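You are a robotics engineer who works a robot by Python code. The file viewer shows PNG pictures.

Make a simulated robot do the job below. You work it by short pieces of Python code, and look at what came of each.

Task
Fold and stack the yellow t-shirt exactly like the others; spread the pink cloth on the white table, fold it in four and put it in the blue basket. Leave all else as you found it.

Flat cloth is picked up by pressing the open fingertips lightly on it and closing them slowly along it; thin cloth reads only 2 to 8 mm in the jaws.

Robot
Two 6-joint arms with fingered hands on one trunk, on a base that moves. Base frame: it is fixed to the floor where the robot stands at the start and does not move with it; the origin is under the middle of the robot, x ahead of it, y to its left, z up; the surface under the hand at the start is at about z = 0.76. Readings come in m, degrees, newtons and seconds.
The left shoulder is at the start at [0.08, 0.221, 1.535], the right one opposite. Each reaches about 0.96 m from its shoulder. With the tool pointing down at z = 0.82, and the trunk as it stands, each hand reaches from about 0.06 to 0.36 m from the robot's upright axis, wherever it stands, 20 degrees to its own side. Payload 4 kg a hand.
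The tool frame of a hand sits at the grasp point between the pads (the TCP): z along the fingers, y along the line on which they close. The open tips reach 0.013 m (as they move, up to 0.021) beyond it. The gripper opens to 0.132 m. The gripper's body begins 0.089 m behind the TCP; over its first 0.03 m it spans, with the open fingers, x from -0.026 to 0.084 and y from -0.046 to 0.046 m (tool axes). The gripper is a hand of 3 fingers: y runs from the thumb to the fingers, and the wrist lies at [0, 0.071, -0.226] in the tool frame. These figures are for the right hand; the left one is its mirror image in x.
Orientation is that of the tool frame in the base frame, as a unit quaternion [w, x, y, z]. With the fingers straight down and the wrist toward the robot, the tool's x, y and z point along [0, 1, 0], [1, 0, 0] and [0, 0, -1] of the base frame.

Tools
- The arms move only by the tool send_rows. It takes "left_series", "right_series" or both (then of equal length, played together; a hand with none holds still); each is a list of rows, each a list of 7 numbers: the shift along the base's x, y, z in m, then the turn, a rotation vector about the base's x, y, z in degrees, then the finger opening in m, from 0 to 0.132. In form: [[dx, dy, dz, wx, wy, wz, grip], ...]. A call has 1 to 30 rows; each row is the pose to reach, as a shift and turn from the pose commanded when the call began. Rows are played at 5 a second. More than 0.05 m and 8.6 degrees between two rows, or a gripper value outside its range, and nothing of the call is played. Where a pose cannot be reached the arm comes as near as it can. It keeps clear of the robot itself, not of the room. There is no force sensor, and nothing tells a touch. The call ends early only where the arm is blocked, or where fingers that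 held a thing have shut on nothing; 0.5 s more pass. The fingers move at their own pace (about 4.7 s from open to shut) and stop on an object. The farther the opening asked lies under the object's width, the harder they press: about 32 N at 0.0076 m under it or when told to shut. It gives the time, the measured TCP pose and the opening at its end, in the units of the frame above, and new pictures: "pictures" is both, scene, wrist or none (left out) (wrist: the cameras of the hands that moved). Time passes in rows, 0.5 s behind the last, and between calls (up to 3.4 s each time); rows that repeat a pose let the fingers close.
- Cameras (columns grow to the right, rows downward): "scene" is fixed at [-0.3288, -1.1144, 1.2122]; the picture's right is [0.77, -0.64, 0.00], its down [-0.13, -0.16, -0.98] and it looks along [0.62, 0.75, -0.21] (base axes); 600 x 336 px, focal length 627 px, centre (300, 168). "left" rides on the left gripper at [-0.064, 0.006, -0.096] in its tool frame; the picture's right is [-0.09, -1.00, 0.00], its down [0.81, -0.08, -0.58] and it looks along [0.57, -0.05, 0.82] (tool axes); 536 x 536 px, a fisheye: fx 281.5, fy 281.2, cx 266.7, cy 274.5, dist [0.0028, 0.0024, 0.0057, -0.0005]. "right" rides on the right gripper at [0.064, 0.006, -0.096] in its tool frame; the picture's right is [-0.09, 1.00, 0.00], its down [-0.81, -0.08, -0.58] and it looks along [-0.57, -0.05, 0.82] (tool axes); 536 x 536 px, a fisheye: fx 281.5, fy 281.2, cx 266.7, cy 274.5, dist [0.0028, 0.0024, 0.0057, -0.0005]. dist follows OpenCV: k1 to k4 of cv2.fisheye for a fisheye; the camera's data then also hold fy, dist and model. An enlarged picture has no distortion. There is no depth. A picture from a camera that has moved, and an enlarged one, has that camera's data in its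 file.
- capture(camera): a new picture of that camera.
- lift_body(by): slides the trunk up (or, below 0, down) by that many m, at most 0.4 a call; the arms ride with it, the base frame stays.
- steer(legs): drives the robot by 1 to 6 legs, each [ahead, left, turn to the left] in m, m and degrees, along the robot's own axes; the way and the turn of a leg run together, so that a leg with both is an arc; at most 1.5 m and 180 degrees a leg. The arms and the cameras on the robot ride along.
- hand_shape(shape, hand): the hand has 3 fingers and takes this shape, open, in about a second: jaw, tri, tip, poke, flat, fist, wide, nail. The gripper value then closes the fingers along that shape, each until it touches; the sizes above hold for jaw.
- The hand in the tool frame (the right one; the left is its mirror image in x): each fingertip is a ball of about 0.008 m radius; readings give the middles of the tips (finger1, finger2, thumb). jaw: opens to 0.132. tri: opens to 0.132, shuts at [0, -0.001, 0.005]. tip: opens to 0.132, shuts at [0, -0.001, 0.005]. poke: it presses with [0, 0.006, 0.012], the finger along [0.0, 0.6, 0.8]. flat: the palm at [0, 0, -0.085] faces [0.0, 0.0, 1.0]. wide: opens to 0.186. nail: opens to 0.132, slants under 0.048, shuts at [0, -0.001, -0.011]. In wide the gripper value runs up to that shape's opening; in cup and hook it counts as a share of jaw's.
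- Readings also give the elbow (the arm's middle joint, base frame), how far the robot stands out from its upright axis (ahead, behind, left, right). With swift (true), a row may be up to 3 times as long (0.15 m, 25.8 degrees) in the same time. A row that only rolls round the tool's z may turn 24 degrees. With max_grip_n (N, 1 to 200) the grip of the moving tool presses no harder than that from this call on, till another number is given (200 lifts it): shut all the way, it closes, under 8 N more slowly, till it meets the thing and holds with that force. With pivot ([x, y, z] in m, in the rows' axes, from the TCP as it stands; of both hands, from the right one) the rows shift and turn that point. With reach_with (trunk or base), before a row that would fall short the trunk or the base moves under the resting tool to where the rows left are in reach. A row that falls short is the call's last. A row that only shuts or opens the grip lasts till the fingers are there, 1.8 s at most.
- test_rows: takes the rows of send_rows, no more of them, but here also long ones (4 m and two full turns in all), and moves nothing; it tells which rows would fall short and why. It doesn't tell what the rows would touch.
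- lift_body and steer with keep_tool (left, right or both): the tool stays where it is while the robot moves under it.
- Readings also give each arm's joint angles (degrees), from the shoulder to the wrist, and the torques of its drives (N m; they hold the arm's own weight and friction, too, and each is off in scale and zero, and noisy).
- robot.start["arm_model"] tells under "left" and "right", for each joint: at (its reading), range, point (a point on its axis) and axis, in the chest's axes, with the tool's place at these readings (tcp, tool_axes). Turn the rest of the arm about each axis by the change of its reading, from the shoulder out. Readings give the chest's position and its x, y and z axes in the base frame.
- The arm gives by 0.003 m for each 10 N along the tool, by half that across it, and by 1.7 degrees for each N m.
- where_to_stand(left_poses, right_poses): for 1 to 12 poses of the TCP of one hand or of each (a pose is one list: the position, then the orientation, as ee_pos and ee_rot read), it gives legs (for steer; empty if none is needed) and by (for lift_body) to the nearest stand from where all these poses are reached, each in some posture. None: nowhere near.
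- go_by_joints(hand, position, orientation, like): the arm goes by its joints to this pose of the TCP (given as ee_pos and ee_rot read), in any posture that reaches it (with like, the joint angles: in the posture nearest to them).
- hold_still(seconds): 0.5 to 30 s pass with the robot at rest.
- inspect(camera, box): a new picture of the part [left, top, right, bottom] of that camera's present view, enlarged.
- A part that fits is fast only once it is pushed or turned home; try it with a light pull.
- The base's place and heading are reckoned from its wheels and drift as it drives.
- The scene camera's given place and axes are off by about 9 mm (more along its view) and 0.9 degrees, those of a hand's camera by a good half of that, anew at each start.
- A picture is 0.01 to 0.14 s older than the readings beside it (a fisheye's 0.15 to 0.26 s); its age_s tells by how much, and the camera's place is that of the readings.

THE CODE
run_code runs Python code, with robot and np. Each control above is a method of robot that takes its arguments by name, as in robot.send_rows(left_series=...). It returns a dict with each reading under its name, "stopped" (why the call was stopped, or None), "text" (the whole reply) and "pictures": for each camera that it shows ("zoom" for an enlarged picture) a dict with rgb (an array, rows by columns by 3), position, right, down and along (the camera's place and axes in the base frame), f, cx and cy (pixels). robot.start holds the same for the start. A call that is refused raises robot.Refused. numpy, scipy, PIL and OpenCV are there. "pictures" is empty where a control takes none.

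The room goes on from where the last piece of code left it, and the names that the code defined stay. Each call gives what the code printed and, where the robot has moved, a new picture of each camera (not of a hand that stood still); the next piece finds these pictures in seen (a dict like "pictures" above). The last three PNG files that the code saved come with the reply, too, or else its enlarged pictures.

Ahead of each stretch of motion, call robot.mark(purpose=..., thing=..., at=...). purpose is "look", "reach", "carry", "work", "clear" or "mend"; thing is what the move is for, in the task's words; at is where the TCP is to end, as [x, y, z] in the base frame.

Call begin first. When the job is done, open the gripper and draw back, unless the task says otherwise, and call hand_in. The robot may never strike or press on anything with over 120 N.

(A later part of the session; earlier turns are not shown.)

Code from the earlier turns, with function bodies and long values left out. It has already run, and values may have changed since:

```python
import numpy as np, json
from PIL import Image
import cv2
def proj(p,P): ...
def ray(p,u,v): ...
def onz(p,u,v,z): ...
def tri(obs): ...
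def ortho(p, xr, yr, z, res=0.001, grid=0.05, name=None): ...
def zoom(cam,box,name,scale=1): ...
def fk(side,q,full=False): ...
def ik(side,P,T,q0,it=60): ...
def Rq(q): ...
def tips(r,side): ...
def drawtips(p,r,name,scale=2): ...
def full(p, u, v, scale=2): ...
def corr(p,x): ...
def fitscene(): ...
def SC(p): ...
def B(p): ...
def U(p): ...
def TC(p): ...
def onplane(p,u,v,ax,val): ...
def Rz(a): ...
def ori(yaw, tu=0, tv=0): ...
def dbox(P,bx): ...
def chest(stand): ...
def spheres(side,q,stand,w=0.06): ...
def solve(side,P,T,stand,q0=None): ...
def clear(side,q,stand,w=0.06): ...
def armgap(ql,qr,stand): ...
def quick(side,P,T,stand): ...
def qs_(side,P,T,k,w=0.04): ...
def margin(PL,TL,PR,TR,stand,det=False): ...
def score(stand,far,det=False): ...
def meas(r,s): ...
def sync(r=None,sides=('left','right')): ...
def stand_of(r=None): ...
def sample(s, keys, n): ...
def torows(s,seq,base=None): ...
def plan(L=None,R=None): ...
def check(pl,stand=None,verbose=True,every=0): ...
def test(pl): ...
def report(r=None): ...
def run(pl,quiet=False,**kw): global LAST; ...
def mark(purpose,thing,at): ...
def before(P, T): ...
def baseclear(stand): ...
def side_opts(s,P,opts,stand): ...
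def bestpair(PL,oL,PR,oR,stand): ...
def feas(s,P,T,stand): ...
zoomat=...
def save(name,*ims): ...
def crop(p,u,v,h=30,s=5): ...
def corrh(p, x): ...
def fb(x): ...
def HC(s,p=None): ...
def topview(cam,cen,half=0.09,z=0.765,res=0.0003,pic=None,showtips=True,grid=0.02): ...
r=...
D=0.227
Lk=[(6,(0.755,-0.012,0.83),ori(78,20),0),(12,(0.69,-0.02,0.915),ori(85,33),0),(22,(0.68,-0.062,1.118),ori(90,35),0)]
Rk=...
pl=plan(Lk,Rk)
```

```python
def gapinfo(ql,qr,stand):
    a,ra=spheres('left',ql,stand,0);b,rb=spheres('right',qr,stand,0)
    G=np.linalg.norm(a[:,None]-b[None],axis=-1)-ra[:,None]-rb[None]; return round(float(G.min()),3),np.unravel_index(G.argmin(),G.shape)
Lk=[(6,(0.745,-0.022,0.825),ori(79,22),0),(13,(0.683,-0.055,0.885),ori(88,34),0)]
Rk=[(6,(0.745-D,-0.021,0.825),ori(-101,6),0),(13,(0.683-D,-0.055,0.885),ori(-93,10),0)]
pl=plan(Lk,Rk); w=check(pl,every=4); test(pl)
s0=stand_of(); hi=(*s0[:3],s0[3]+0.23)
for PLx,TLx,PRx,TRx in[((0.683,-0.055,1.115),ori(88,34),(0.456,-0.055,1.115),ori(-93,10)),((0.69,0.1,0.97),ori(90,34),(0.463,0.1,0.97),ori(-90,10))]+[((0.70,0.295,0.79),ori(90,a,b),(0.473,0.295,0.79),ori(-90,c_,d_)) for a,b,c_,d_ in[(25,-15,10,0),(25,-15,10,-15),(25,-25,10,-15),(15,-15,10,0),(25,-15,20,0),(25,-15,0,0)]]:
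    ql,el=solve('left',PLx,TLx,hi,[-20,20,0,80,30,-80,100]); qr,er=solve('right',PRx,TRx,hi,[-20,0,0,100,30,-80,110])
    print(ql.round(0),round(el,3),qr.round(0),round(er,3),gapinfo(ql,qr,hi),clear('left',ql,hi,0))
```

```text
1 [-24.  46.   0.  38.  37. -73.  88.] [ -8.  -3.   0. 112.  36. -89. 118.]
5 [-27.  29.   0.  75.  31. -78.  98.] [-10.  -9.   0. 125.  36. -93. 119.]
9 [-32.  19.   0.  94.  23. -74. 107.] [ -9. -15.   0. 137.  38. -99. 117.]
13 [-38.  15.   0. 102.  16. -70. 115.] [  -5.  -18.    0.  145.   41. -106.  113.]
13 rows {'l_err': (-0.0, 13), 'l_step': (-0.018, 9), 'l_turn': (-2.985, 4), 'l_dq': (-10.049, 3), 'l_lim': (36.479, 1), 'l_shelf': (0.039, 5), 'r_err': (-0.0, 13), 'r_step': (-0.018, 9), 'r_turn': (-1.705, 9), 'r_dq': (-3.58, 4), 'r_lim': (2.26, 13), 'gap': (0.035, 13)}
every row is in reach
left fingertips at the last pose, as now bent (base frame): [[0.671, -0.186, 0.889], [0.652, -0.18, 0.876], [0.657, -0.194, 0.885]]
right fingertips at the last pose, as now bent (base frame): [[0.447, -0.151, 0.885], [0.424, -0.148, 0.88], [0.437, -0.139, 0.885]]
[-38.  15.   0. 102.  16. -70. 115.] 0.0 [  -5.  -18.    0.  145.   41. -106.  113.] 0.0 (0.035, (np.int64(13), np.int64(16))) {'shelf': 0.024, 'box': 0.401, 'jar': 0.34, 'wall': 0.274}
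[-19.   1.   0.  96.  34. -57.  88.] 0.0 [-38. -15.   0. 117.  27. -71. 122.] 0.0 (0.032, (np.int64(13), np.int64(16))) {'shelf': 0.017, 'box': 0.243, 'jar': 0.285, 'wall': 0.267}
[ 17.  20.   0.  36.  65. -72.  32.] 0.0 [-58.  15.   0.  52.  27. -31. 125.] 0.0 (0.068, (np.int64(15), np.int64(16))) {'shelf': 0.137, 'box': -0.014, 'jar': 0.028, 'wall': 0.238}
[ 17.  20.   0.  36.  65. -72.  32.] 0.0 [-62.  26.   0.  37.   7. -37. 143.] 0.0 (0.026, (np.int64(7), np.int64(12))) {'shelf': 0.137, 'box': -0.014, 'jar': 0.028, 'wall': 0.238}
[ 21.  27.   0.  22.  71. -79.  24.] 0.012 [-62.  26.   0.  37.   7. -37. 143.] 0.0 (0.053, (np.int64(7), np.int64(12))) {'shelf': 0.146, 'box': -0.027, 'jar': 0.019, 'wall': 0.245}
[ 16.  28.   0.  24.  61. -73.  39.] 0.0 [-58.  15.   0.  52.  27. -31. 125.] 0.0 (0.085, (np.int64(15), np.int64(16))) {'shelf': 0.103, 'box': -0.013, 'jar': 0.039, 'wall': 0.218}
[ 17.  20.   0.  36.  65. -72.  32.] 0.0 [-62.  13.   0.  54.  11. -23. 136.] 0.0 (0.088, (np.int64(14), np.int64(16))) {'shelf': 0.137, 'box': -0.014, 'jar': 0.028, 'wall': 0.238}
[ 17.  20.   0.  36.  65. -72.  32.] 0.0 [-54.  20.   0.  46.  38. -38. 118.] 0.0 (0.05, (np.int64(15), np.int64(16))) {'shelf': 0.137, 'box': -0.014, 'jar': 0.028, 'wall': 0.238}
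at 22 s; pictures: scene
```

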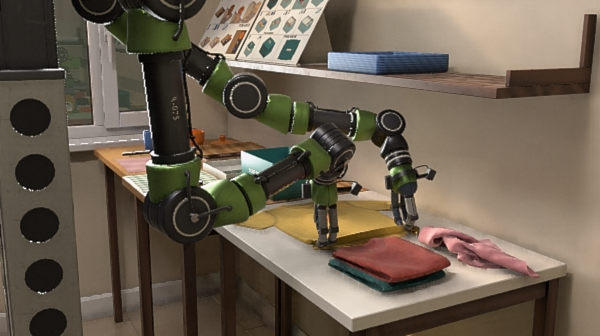

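```python
mark('work','yellow t-shirt',(0.683,-0.055,1.115))
r=run(pl)
zoomat((0.62,0.05,0.84),130,'z0.png')
```

```text
left pos [0.6829, -0.056, 0.8838] off [-0.1 -1.  -1.2] mm 0.4 deg grip 0.0096 tipz [0.8895, 0.8768, 0.8845] q [-38.3, 15.9, 0.0, 101.6, 15.3, -70.3, 114.7] tau [0.26, 15.13, -0.73, 7.43, -0.2, 0.82, -0.11]
right pos [0.4561, -0.056, 0.8849] off [ 0.1 -1.  -0.1] mm 0.1 deg grip 0.0083 tipz [0.8837, 0.8798, 0.8841] q [-4.0, -18.0, 0.0, 145.1, 41.0, -106.5, 112.8] tau [-0.47, 1.79, 0.6, 6.22, 0.36, 0.38, 0.15]
t 24.9 stopped None stand [ 0.118  0.078 -0.3    1.299]
at 25 s; pictures: scene, right, left, z0.png
```

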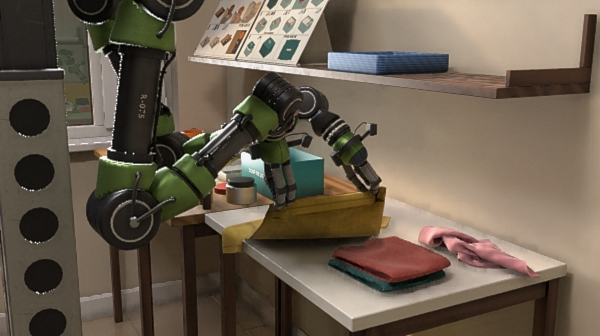

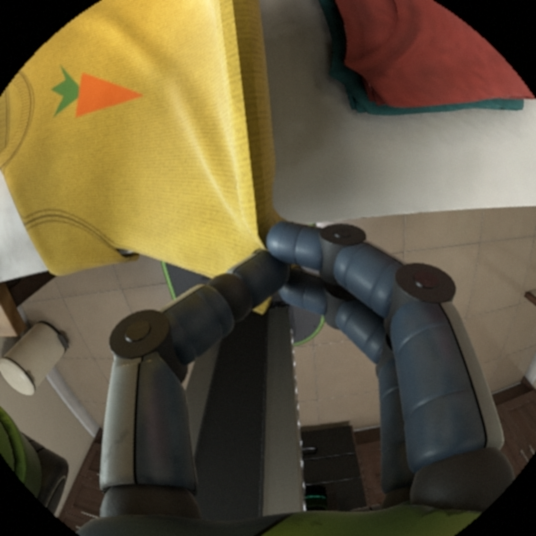

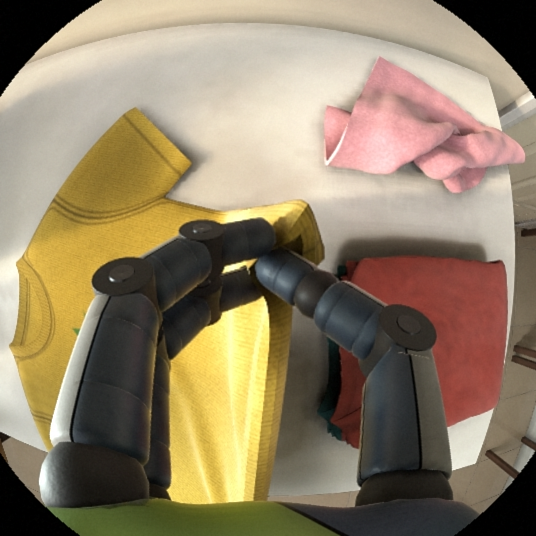

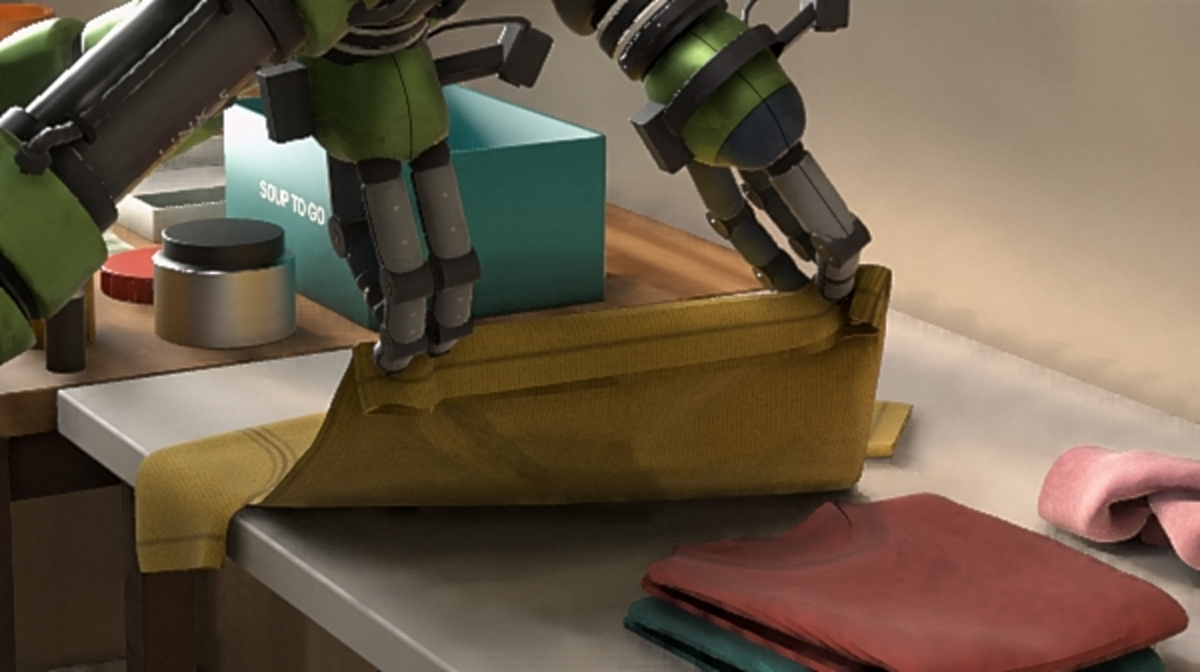

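```python
V3=dict(seen)
LAST=robot.lift_body(by=0.23); sync(); report()
for c_ in('left','right'): Image.fromarray(robot.capture(camera=c_)['pictures'][c_]['rgb']).save(c_+'.png')
zoomat((0.57,-0.05,0.94),200,'z0.png')
```

```text
left pos [0.683, -0.056, 1.1134] off [0. 0. 0.] mm 0.0 deg grip 0.0096 tipz [1.1191, 1.1064, 1.1141] q [-38.3, 15.8, 0.0, 101.6, 15.4, -70.3, 114.7] tau [0.16, 14.95, -0.86, 7.9, -0.27, 0.78, -0.09]
right pos [0.4564, -0.0561, 1.1142] off [0. 0. 0.] mm 0.0 deg grip 0.0083 tipz [1.1129, 1.1091, 1.1134] q [-3.9, -18.0, 0.0, 145.0, 41.1, -106.6, 112.5] tau [-0.27, 1.77, 0.66, 6.69, 0.42, 0.35, 0.1]
t 28.3 stopped None stand [ 0.118  0.078 -0.3    1.53 ]
at 29 s; pictures: scene, right, left, left.png, right.png, z0.png
```

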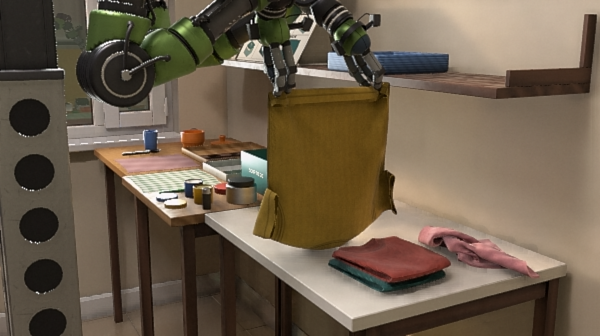

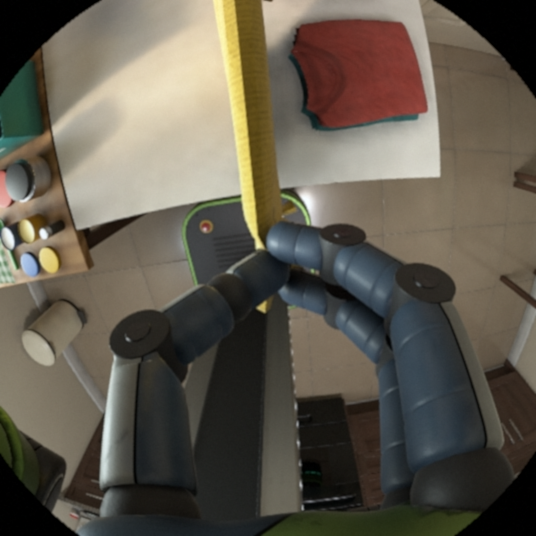

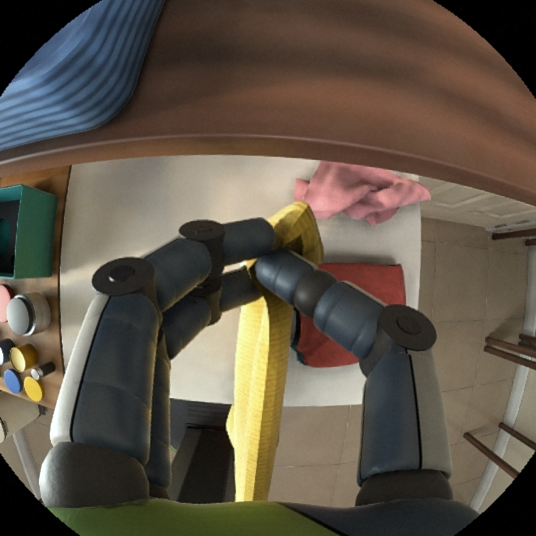

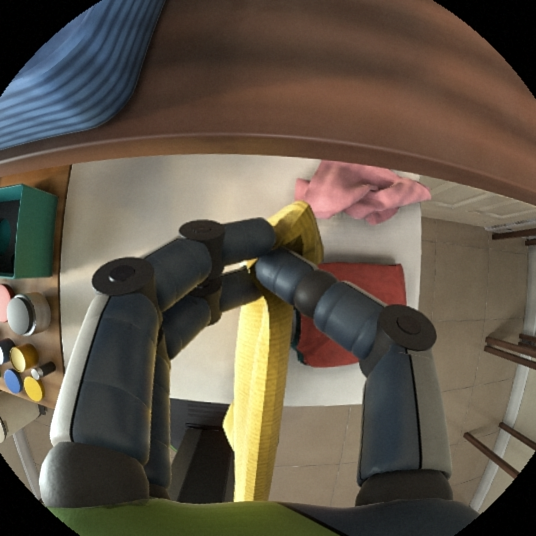

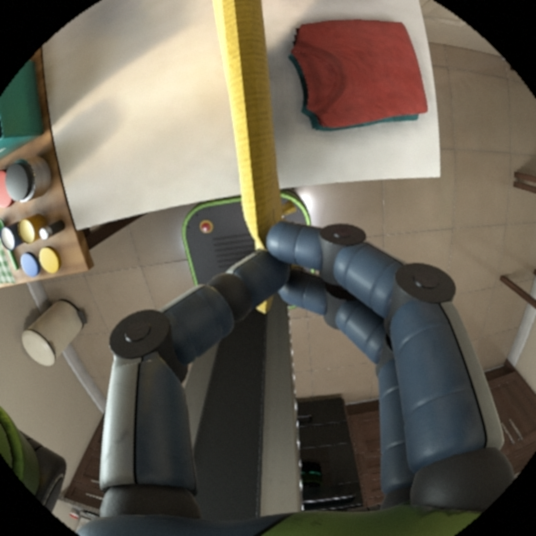

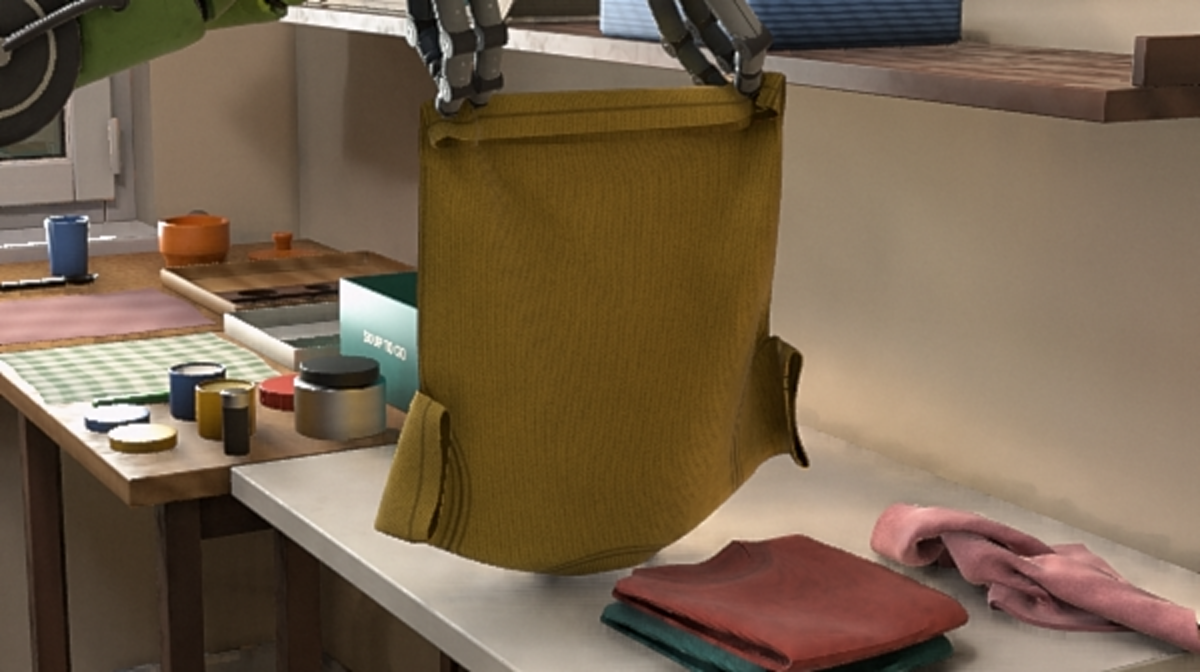

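```python
V4=dict(seen); L4=HC('left')
print('cam',L4['position'],'shelf top',onz(L4,270,134,1.131),'bottom',onz(L4,270,155,1.113),'basket corner',onz(L4,118,118,1.131), onz(L4,0,148,1.131),onz(L4,163,5,1.131))
def sideview(p,vplane,ur,zr,res=0.0005,grid=0.02):
    us=np.arange(ur[0],ur[1],res); zs=np.arange(zr[1],zr[0],-res); Z,Uu=np.meshgrid(zs,us,indexing='ij')
    uv=np.nan_to_num(proj(p,np.stack([Uu,np.full_like(Uu,vplane),Z],-1)),nan=-10).astype(np.float32)
    im=cv2.remap(np.ascontiguousarray(p['rgb']),uv[...,0]-.5,uv[...,1]-.5,cv2.INTER_CUBIC); im=(255*(im/255.)**0.75).astype(np.uint8); ov=im.copy()
    for z in np.arange(np.ceil(zr[0]/grid)*grid,zr[1],grid):
        r_=int((zr[1]-z)/res); cv2.line(ov,(0,r_),(im.shape[1],r_),(0,255,255),1); cv2.putText(im,f'{z:.2f}',(2,r_-2),0,0.4,(0,0,255),1)
    for u in np.arange(np.ceil(ur[0]/grid)*grid,ur[1],grid):
        c_=int((u-ur[0])/res); cv2.line(ov,(c_,0),(c_,im.shape[0]),(0,255,255),1); cv2.putText(im,f'{u:.2f}',(c_+1,12),0,0.35,(0,0,255),1)
    return cv2.addWeighted(ov,0.25,im,0.75,0)
p=zoomat((0.57,-0.056,0.83),95); save('o1.png',sideview(p,-0.056,(0.34,0.82),(0.72,0.95),res=0.0004))
p=zoomat((0.56,-0.04,0.775),50,'z0.png')
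```

```text
cam [ 0.681 -0.054  1.228] shelf top [ 0.732 -0.055  1.131] bottom [ 0.731 -0.055  1.113] basket corner [0.742 0.009 1.131] [0.739 0.088 1.131] [0.817 0.005 1.131]
at 30 s; pictures: o1.png, z0.png
```

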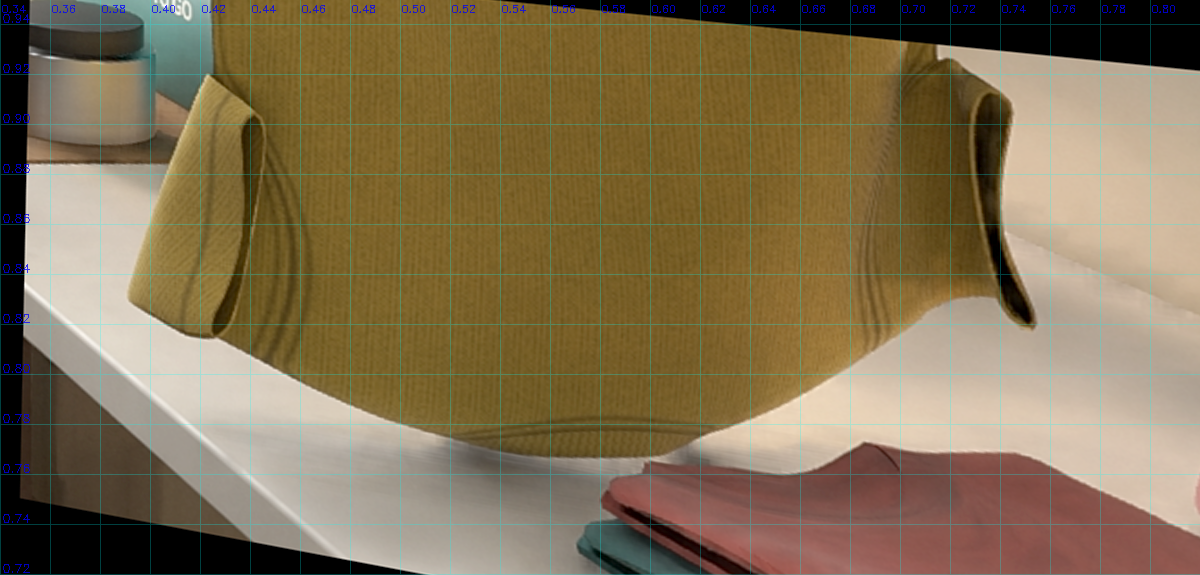

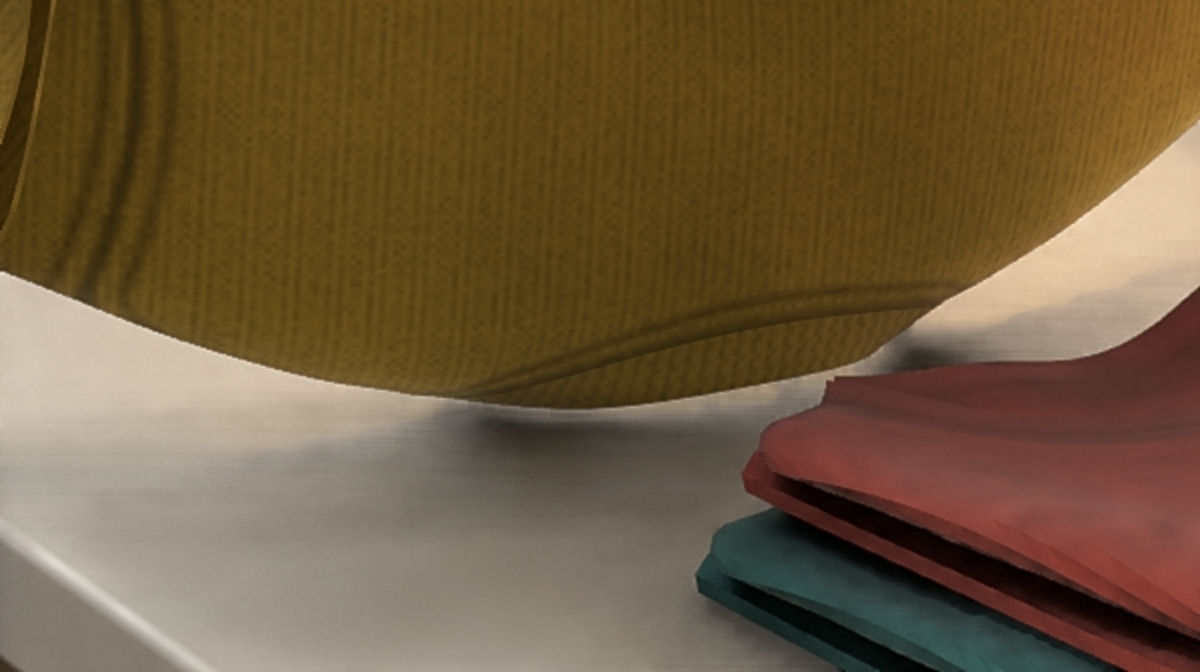

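```python
SHELF=[(0.731,1.0),(-0.36,0.9),(1.112,1.132)]; BOX=[(0.645,0.95),(0.364,0.6),(0.76,0.885)]
Lk=[(4,(0.694,-0.068,1.143),ori(90,35),0)]
Rk=[(4,(0.694-D,-0.068,1.143),ori(-92,9),0)]
pl=plan(Lk,Rk); w=check(pl,every=4); test(pl)
```

```text
1 [-38.  16.   0. 102.  15. -70. 115.] [  -4.  -17.    0.  145.   42. -108.  113.]
4 [-39.  19.   0. 102.  14. -71. 117.] [  -2.  -12.    0.  146.   45. -114.  116.]
4 rows {'l_err': (-0.0, 4), 'l_step': (-0.012, 2), 'l_turn': (-0.882, 3), 'l_dq': (-1.062, 3), 'l_lim': (43.946, 4), 'l_shelf': (0.021, 3), 'r_err': (-0.0, 4), 'r_step': (-0.011, 3), 'r_turn': (-0.41, 3), 'r_dq': (-2.78, 2), 'r_lim': (0.72, 4), 'gap': (0.03, 3)}
every row is in reach
left fingertips at the last pose, as now bent (base frame): [[0.679, -0.199, 1.149], [0.66, -0.195, 1.135], [0.666, -0.207, 1.144]]
right fingertips at the last pose, as now bent (base frame): [[0.455, -0.165, 1.144], [0.431, -0.162, 1.139], [0.445, -0.153, 1.144]]
at 30 s; pictures: scene
```

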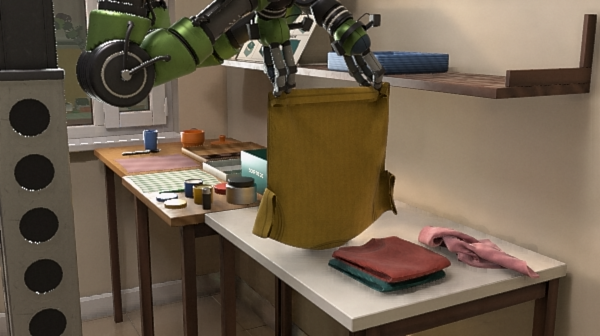

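```python
r=run(pl)
p=zoomat((0.57,-0.068,0.85),100); save('o1.png',sideview(p,-0.068,(0.34,0.82),(0.74,0.97),res=0.0004))
```

```text
left pos [0.6941, -0.0676, 1.1437] off [0.1 0.4 0.7] mm 0.3 deg grip 0.0096 tipz [1.1495, 1.1363, 1.1445] q [-39.0, 18.8, 0.0, 102.0, 13.6, -71.0, 117.7] tau [0.46, 15.23, -0.74, 7.71, -0.2, 0.77, -0.19]
right pos [0.4669, -0.0676, 1.1436] off [-0.1  0.4  0.6] mm 0.6 deg grip 0.0083 tipz [1.1423, 1.1386, 1.1428] q [-1.1, -12.5, 0.0, 146.7, 44.2, -114.0, 115.9] tau [-1.03, 2.57, 0.55, 6.25, 0.24, 0.52, 0.19]
t 31.6 stopped None stand [ 0.118  0.078 -0.3    1.53 ]
at 32 s; pictures: scene, right, left, o1.png
```

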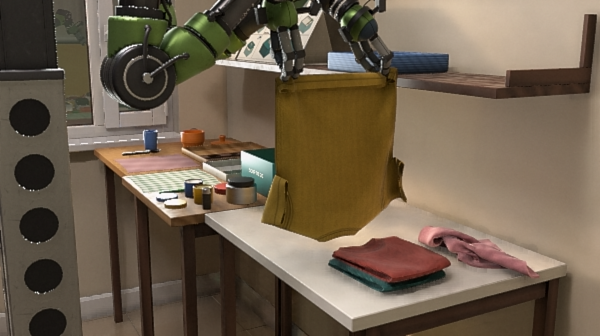

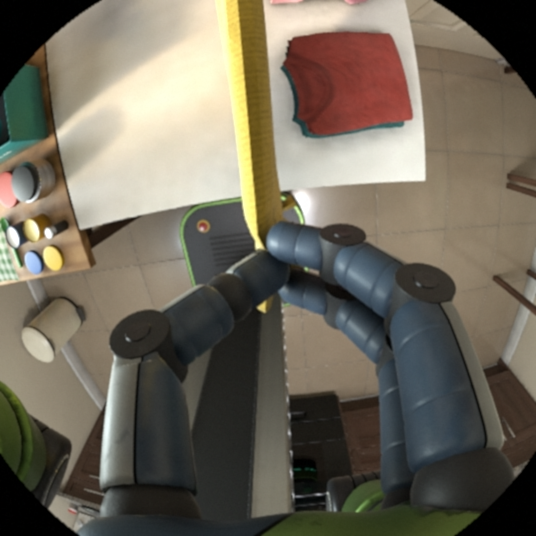

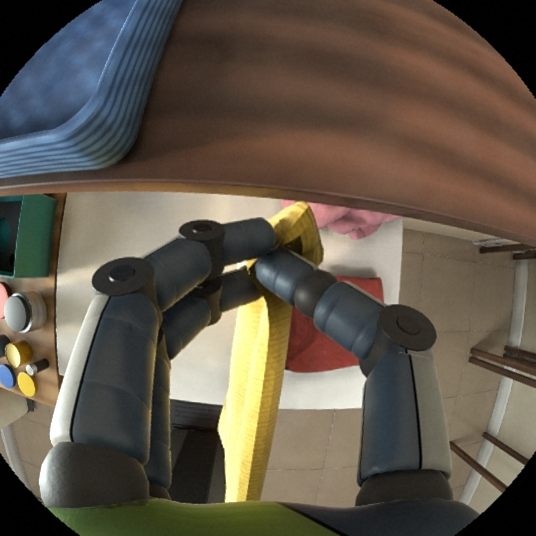

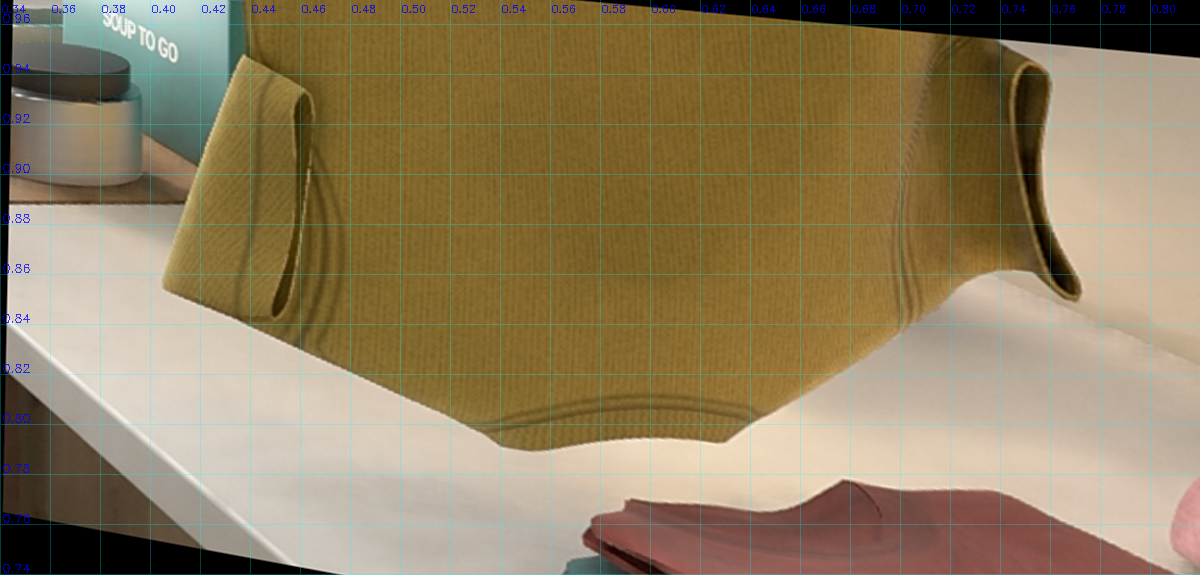

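```python
path=[(3,-0.076,1.126),(6,-0.06,1.113),(9,-0.022,1.104),(12,0.018,1.082),(18,0.10,1.003)]
Lk=[(t,(0.695,v,z),ori(90,35),0) for t,v,z in path]
Rk=[(t,(0.695-D,v,z),ori(-91,9),0) for t,v,z in path]
pl=plan(Lk,Rk); w=check(pl,every=4)
if w['r_err'][0]>-0.002 and w['l_shelf'][0]>0.008:
    mark('work','yellow t-shirt',(0.695,0.297,0.79))
    r=run(pl); zoomat((0.57,0.0,0.83),110,'z0.png')
```

```text
1 [-39.  19.   0. 101.  14. -70. 117.] [  -1.  -12.    0.  145.   45. -114.  115.]
5 [-39.  17.   0.  99.  14. -67. 116.] [  -2.  -15.    0.  143.   43. -111.  111.]
9 [-34.  13.   0. 103.  18. -68. 112.] [ -13.  -15.    0.  141.   38. -103.  117.]
13 [-28.   7.   0. 105.  23. -66. 104.] [-25. -15.   0. 134.  32. -92. 121.]
17 [-19.   1.   0. 101.  31. -61.  92.] [-36. -13.   0. 122.  27. -78. 125.]
18 [-19.   1.   0. 100.  32. -61.  91.] [-37. -13.   0. 121.  27. -77. 125.]
18 rows {'l_err': (-0.0, 18), 'l_step': (-0.025, 15), 'l_turn': (-0.0, 3), 'l_dq': (-3.53, 15), 'l_lim': (42.115, 12), 'l_shelf': (0.015, 17), 'r_err': (-0.0, 18), 'r_step': (-0.025, 15), 'r_turn': (-0.481, 2), 'r_dq': (-4.128, 15), 'r_lim': (0.837, 1), 'gap': (0.029, 2)}
left pos [0.6954, 0.1005, 1.0042] off [0.4 0.5 1.2] mm 0.3 deg grip 0.0096 tipz [1.01, 0.9968, 1.005] q [-19.3, 1.3, 0.0, 100.7, 32.0, -60.8, 91.2] tau [-0.35, 10.1, -1.09, 7.68, -0.02, 0.88, -0.16]
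right pos [0.4674, 0.1011, 1.004] off [-0.6  1.1  1. ] mm 0.3 deg grip 0.0083 tipz [1.0027, 0.999, 1.0032] q [-36.6, -13.2, 0.0, 121.5, 26.5, -76.7, 125.4] tau [-0.76, 3.66, 0.7, 7.52, 0.3, 0.41, 0.16]
t 36.7 stopped None stand [ 0.118  0.078 -0.3    1.53 ]
at 37 s; pictures: scene, right, left, z0.png
```

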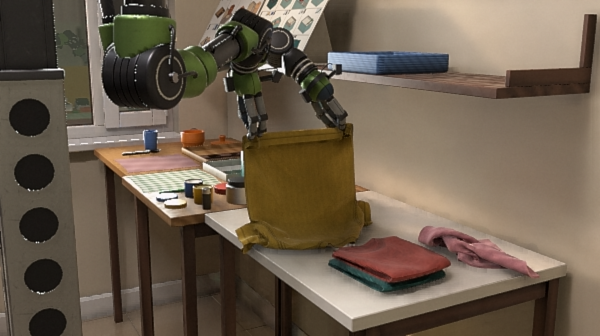

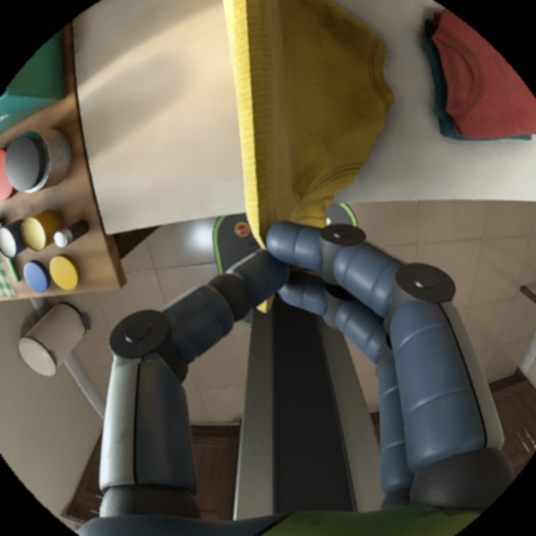

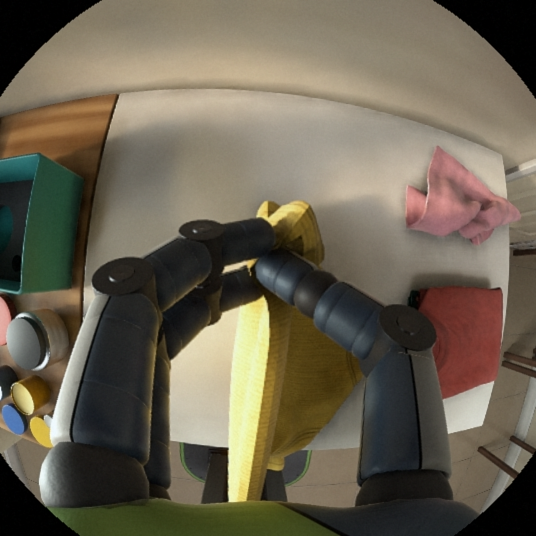

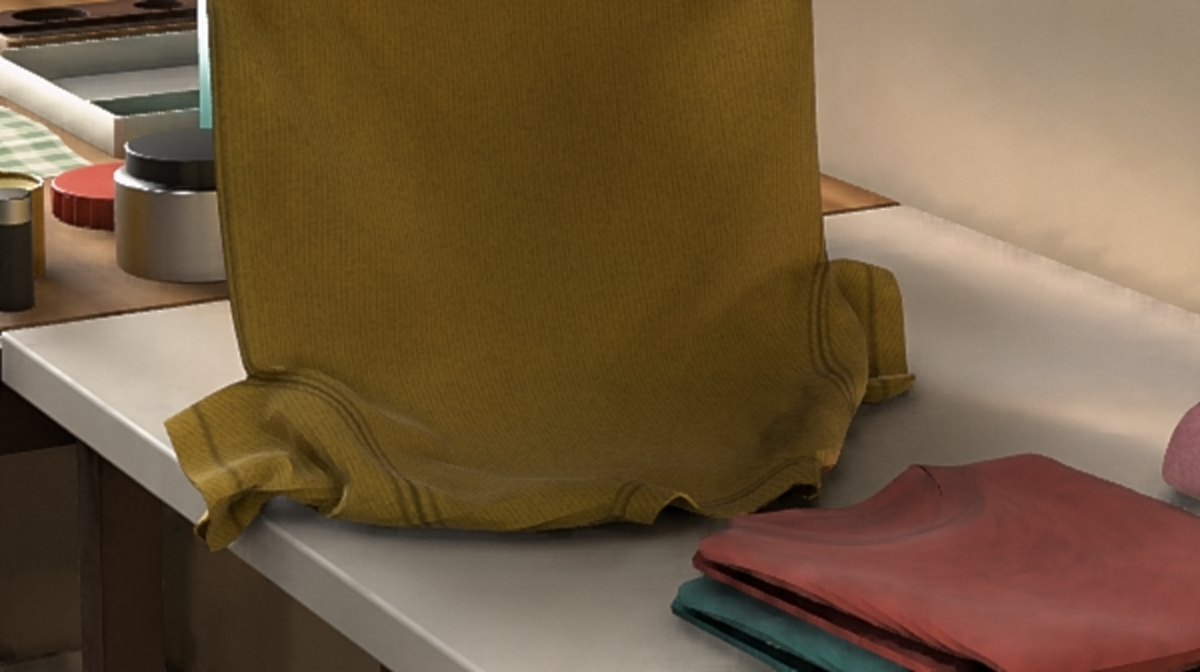

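```python
save('o1.png',topview('right',(0.58,0.05),half=(0.24,0.2),res=0.0006,grid=0.05))
print(onz(HC('right'),393,97,0.768),onz(HC('right'),387,43,0.768))
```

```text
[ 0.572 -0.054  0.768] [ 0.645 -0.055  0.768]
at 37 s; pictures: o1.png
```

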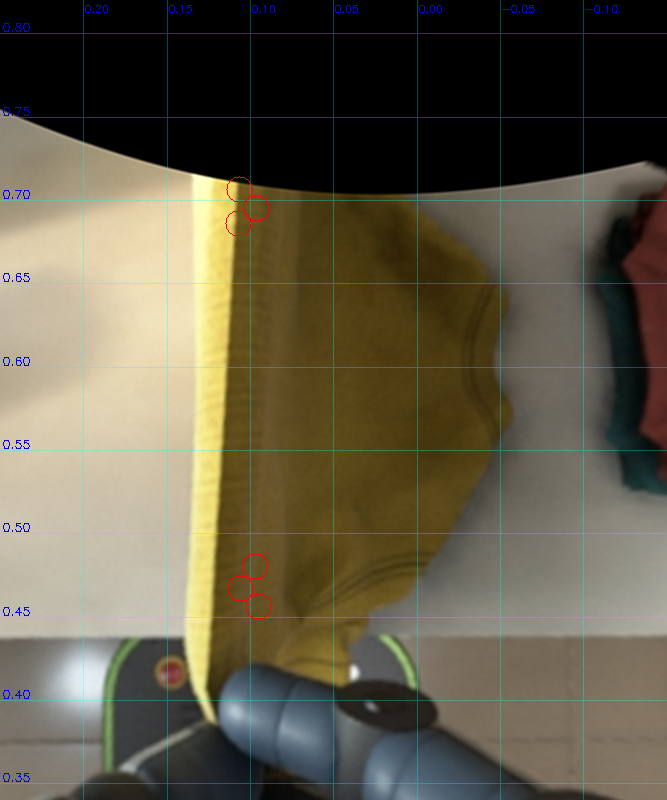

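```python
Lk=[(6,(0.697,0.185,0.915),ori(90,35,0),0),(13,(0.712,0.278,0.815),ori(88,28,-4),0),(16,(0.714,0.297,0.79),ori(88,24,-3),0)]
Rk=[(6,(0.697-D,0.185,0.915),ori(-91,10,-3),0),(13,(0.712-D,0.278,0.815),ori(-93,10,-12),0),(16,(0.714-D,0.297,0.787),ori(-93,10,-15),0)]
pl=plan(Lk,Rk); w=check(pl,every=4); test(pl)
```

```text
1 [-18.   1.   0. 100.  33. -61.  90.] [-38. -12.   0. 120.  26. -76. 126.]
5 [ -9.  -1.   0.  91.  42. -58.  73.] [-48.  -6.   0. 103.  20. -63. 131.]
9 [  1.   2.   0.  77.  51. -60.  57.] [-55.   4.   0.  82.  14. -53. 137.]
13 [  9.  11.   0.  57.  55. -64.  45.] [-59.  18.   0.  54.   8. -43. 143.]
16 [ 11.  17.   0.  46.  54. -64.  43.] [-61.  30.   0.  30.   6. -33. 145.]
16 rows {'l_err': (-0.0, 16), 'l_step': (-0.027, 4), 'l_turn': (-1.734, 15), 'l_dq': (-5.144, 11), 'l_lim': (43.691, 16), 'l_shelf': (0.015, 1), 'l_box': (0.016, 16), 'l_jar': (0.051, 16), 'r_err': (-0.0, 16), 'r_step': (-0.027, 4), 'r_turn': (-1.496, 11), 'r_dq': (-9.752, 15), 'r_lim': (26.64, 16), 'r_jar': (0.026, 16), 'gap': (0.003, 13)}
every row is in reach
left fingertips at the last pose, as now bent (base frame): [[0.772, 0.154, 0.793], [0.75, 0.16, 0.784], [0.757, 0.147, 0.792]]
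right fingertips at the last pose, as now bent (base frame): [[0.547, 0.189, 0.789], [0.523, 0.191, 0.784], [0.537, 0.2, 0.787]]
at 37 s; pictures: scene
```

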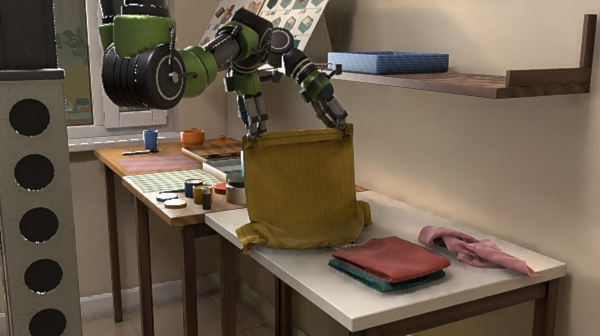

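```python
Rk=[(6,(0.697-D,0.185,0.915),ori(-91,12,0),0),(13,(0.712-D,0.278,0.815),ori(-93,15,-6),0),(16,(0.714-D,0.297,0.787),ori(-93,16,-10),0)]
pl=plan(Lk,Rk); w=check(pl)
r=run(pl); zoomat((0.58,0.17,0.79),100,'z0.png')
```

```text
16 rows {'l_err': (-0.0, 16), 'l_step': (-0.027, 4), 'l_turn': (-1.734, 15), 'l_dq': (-5.144, 11), 'l_lim': (43.691, 16), 'l_shelf': (0.015, 1), 'l_box': (0.016, 16), 'l_jar': (0.051, 16), 'r_err': (-0.0, 16), 'r_step': (-0.027, 4), 'r_turn': (-1.737, 15), 'r_dq': (-7.762, 15), 'r_lim': (24.512, 16), 'r_jar': (0.032, 16), 'gap': (0.027, 13)}
left pos [0.7138, 0.2984, 0.7906] off [-0.2  1.4  0.6] mm 0.5 deg grip 0.0096 tipz [0.7939, 0.7848, 0.7917] q [10.7, 16.7, 0.0, 46.8, 53.9, -64.0, 43.3] tau [0.22, 13.33, -0.91, 6.14, 0.26, 0.01, -0.11]
right pos [0.4868, 0.2981, 0.7872] off [-0.2  1.1  0.2] mm 0.4 deg grip 0.0083 tipz [0.7882, 0.7819, 0.7856] q [-61.7, 20.9, 0.0, 43.7, 0.7, -30.1, 148.0] tau [-0.33, 14.52, 0.62, 6.29, -0.07, 0.52, 0.03]
t 41.2 stopped None stand [ 0.118  0.078 -0.3    1.53 ]
at 41 s; pictures: scene, right, left, z0.png
```

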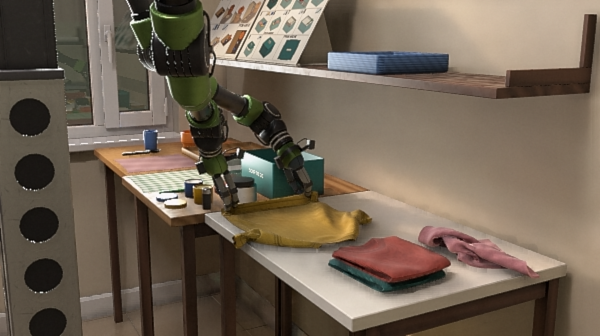

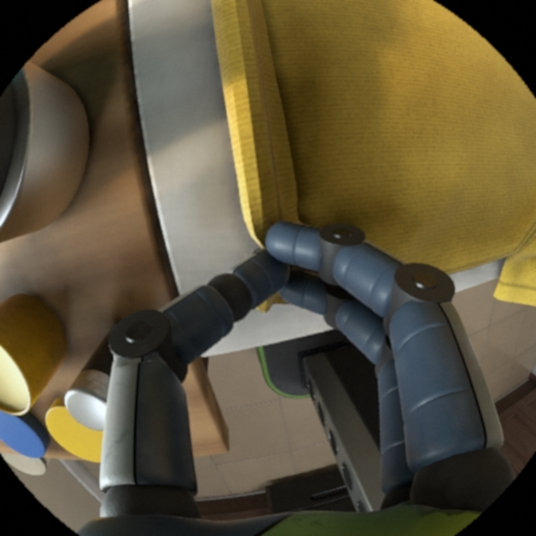

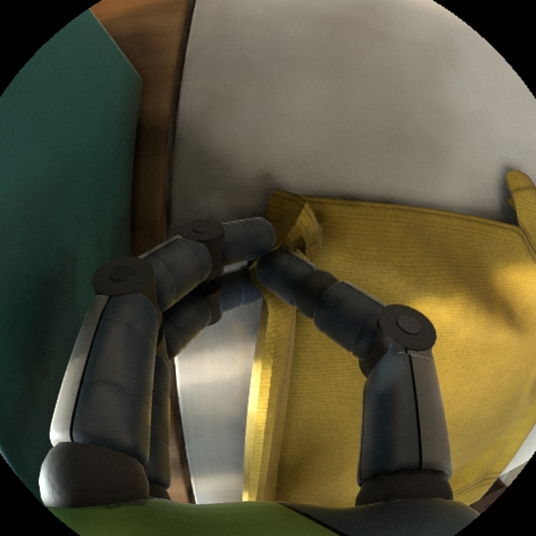

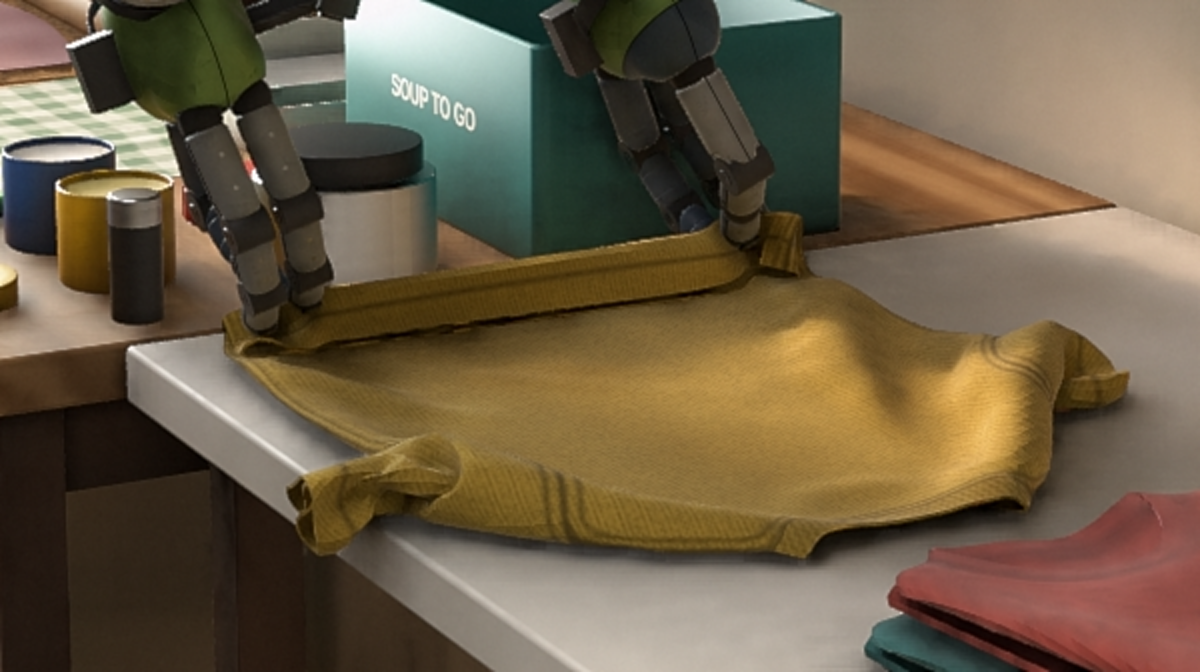

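```python
mark('clear','yellow t-shirt',(0.70,0.28,0.86))
Lk=[(4,(0.714,0.294,0.791),None,0.03),(6,(0.713,0.293,0.797),None,0.04),(12,(0.69,0.27,0.87),ori(92,28,0),0.045)]
Rk=[(4,(0.714-D,0.297,0.788),None,0.03),(6,(0.714-D,0.297,0.795),None,0.04),(12,(0.50,0.20,0.89),ori(-95,22,0),0.045)]
pl=plan(Lk,Rk); w=check(pl)
r=run(pl); zoomat((0.58,0.17,0.79),100,'z0.png')
```

```text
12 rows {'l_err': (-0.0, 12), 'l_step': (-0.019, 9), 'l_turn': (-1.425, 10), 'l_dq': (-7.085, 9), 'l_lim': (43.676, 1), 'l_box': (0.013, 6), 'l_jar': (0.051, 1), 'r_err': (-0.0, 12), 'r_step': (-0.032, 9), 'r_turn': (-2.913, 9), 'r_dq': (-11.293, 8), 'r_lim': (24.378, 6), 'r_jar': (0.023, 6), 'gap': (0.021, 7)}
left pos [0.6897, 0.2707, 0.8708] off [-0.3  0.7  0.8] mm 0.3 deg grip 0.0436 tipz [0.8708, 0.8598, 0.8678] q [6.2, 2.1, 0.0, 79.6, 48.2, -66.3, 61.3] tau [0.29, 9.51, -0.7, 7.52, 0.29, 0.21, -0.13]
right pos [0.4999, 0.2004, 0.8907] off [-0.1  0.4  0.7] mm 0.5 deg grip 0.0436 tipz [0.889, 0.8796, 0.8884] q [-52.3, -5.3, 0.0, 92.5, 10.1, -41.5, 134.4] tau [-1.09, 6.98, 0.56, 7.19, -0.17, 0.75, 0.11]
t 45.1 stopped None stand [ 0.118  0.078 -0.3    1.53 ]
at 45 s; pictures: scene, right, left, z0.png
```

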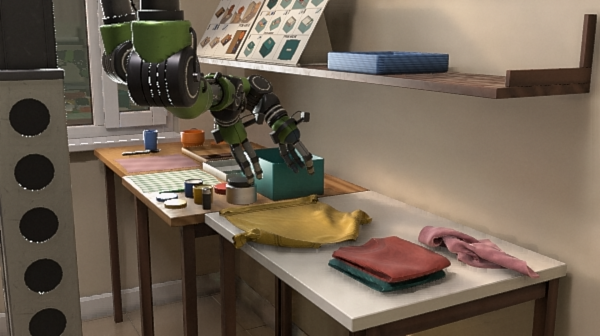

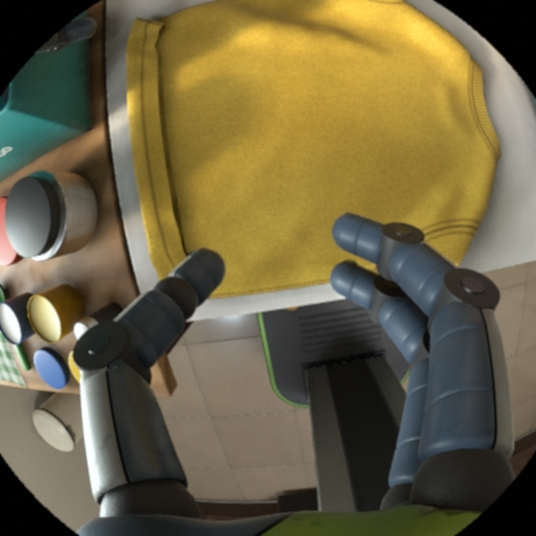

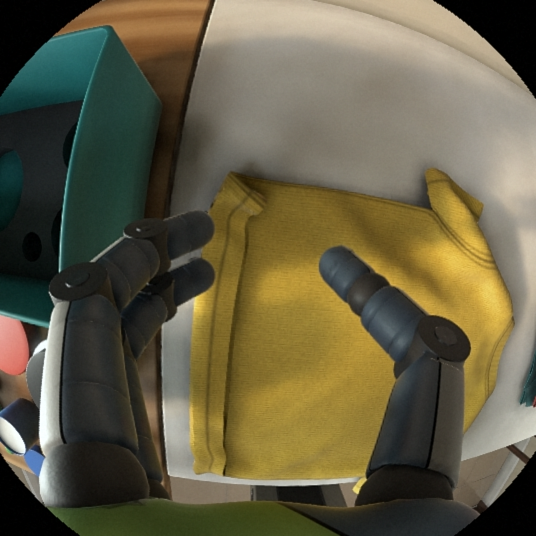

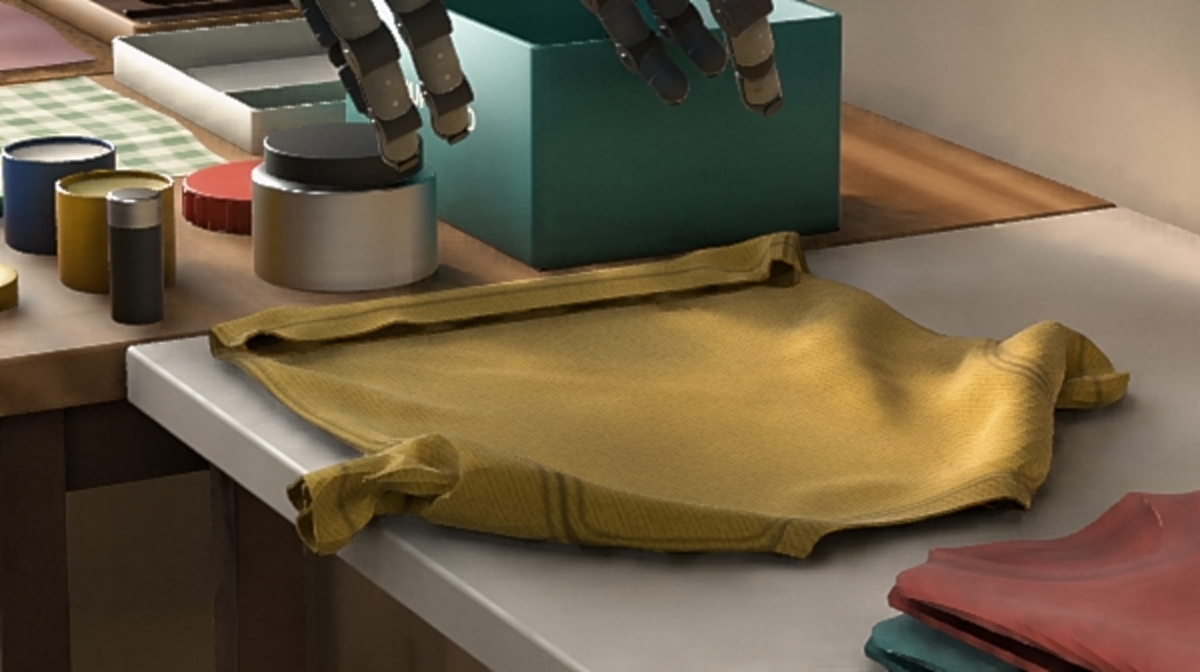

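```python
V5=dict(seen)
save('o1.png',topview('left',(0.62,0.14),half=(0.26,0.26),res=0.0008,grid=0.05,z=0.77,showtips=False),topview('right',(0.62,0.14),half=(0.26,0.26),res=0.0008,grid=0.05,z=0.77,showtips=False))
pa=zoomat((0.44,0.08,0.775),50,'z0.png'); pb=zoomat((0.76,0.08,0.78),50,'z1.png')
```

```text
at 45 s; pictures: o1.png, z0.png, z1.png
```

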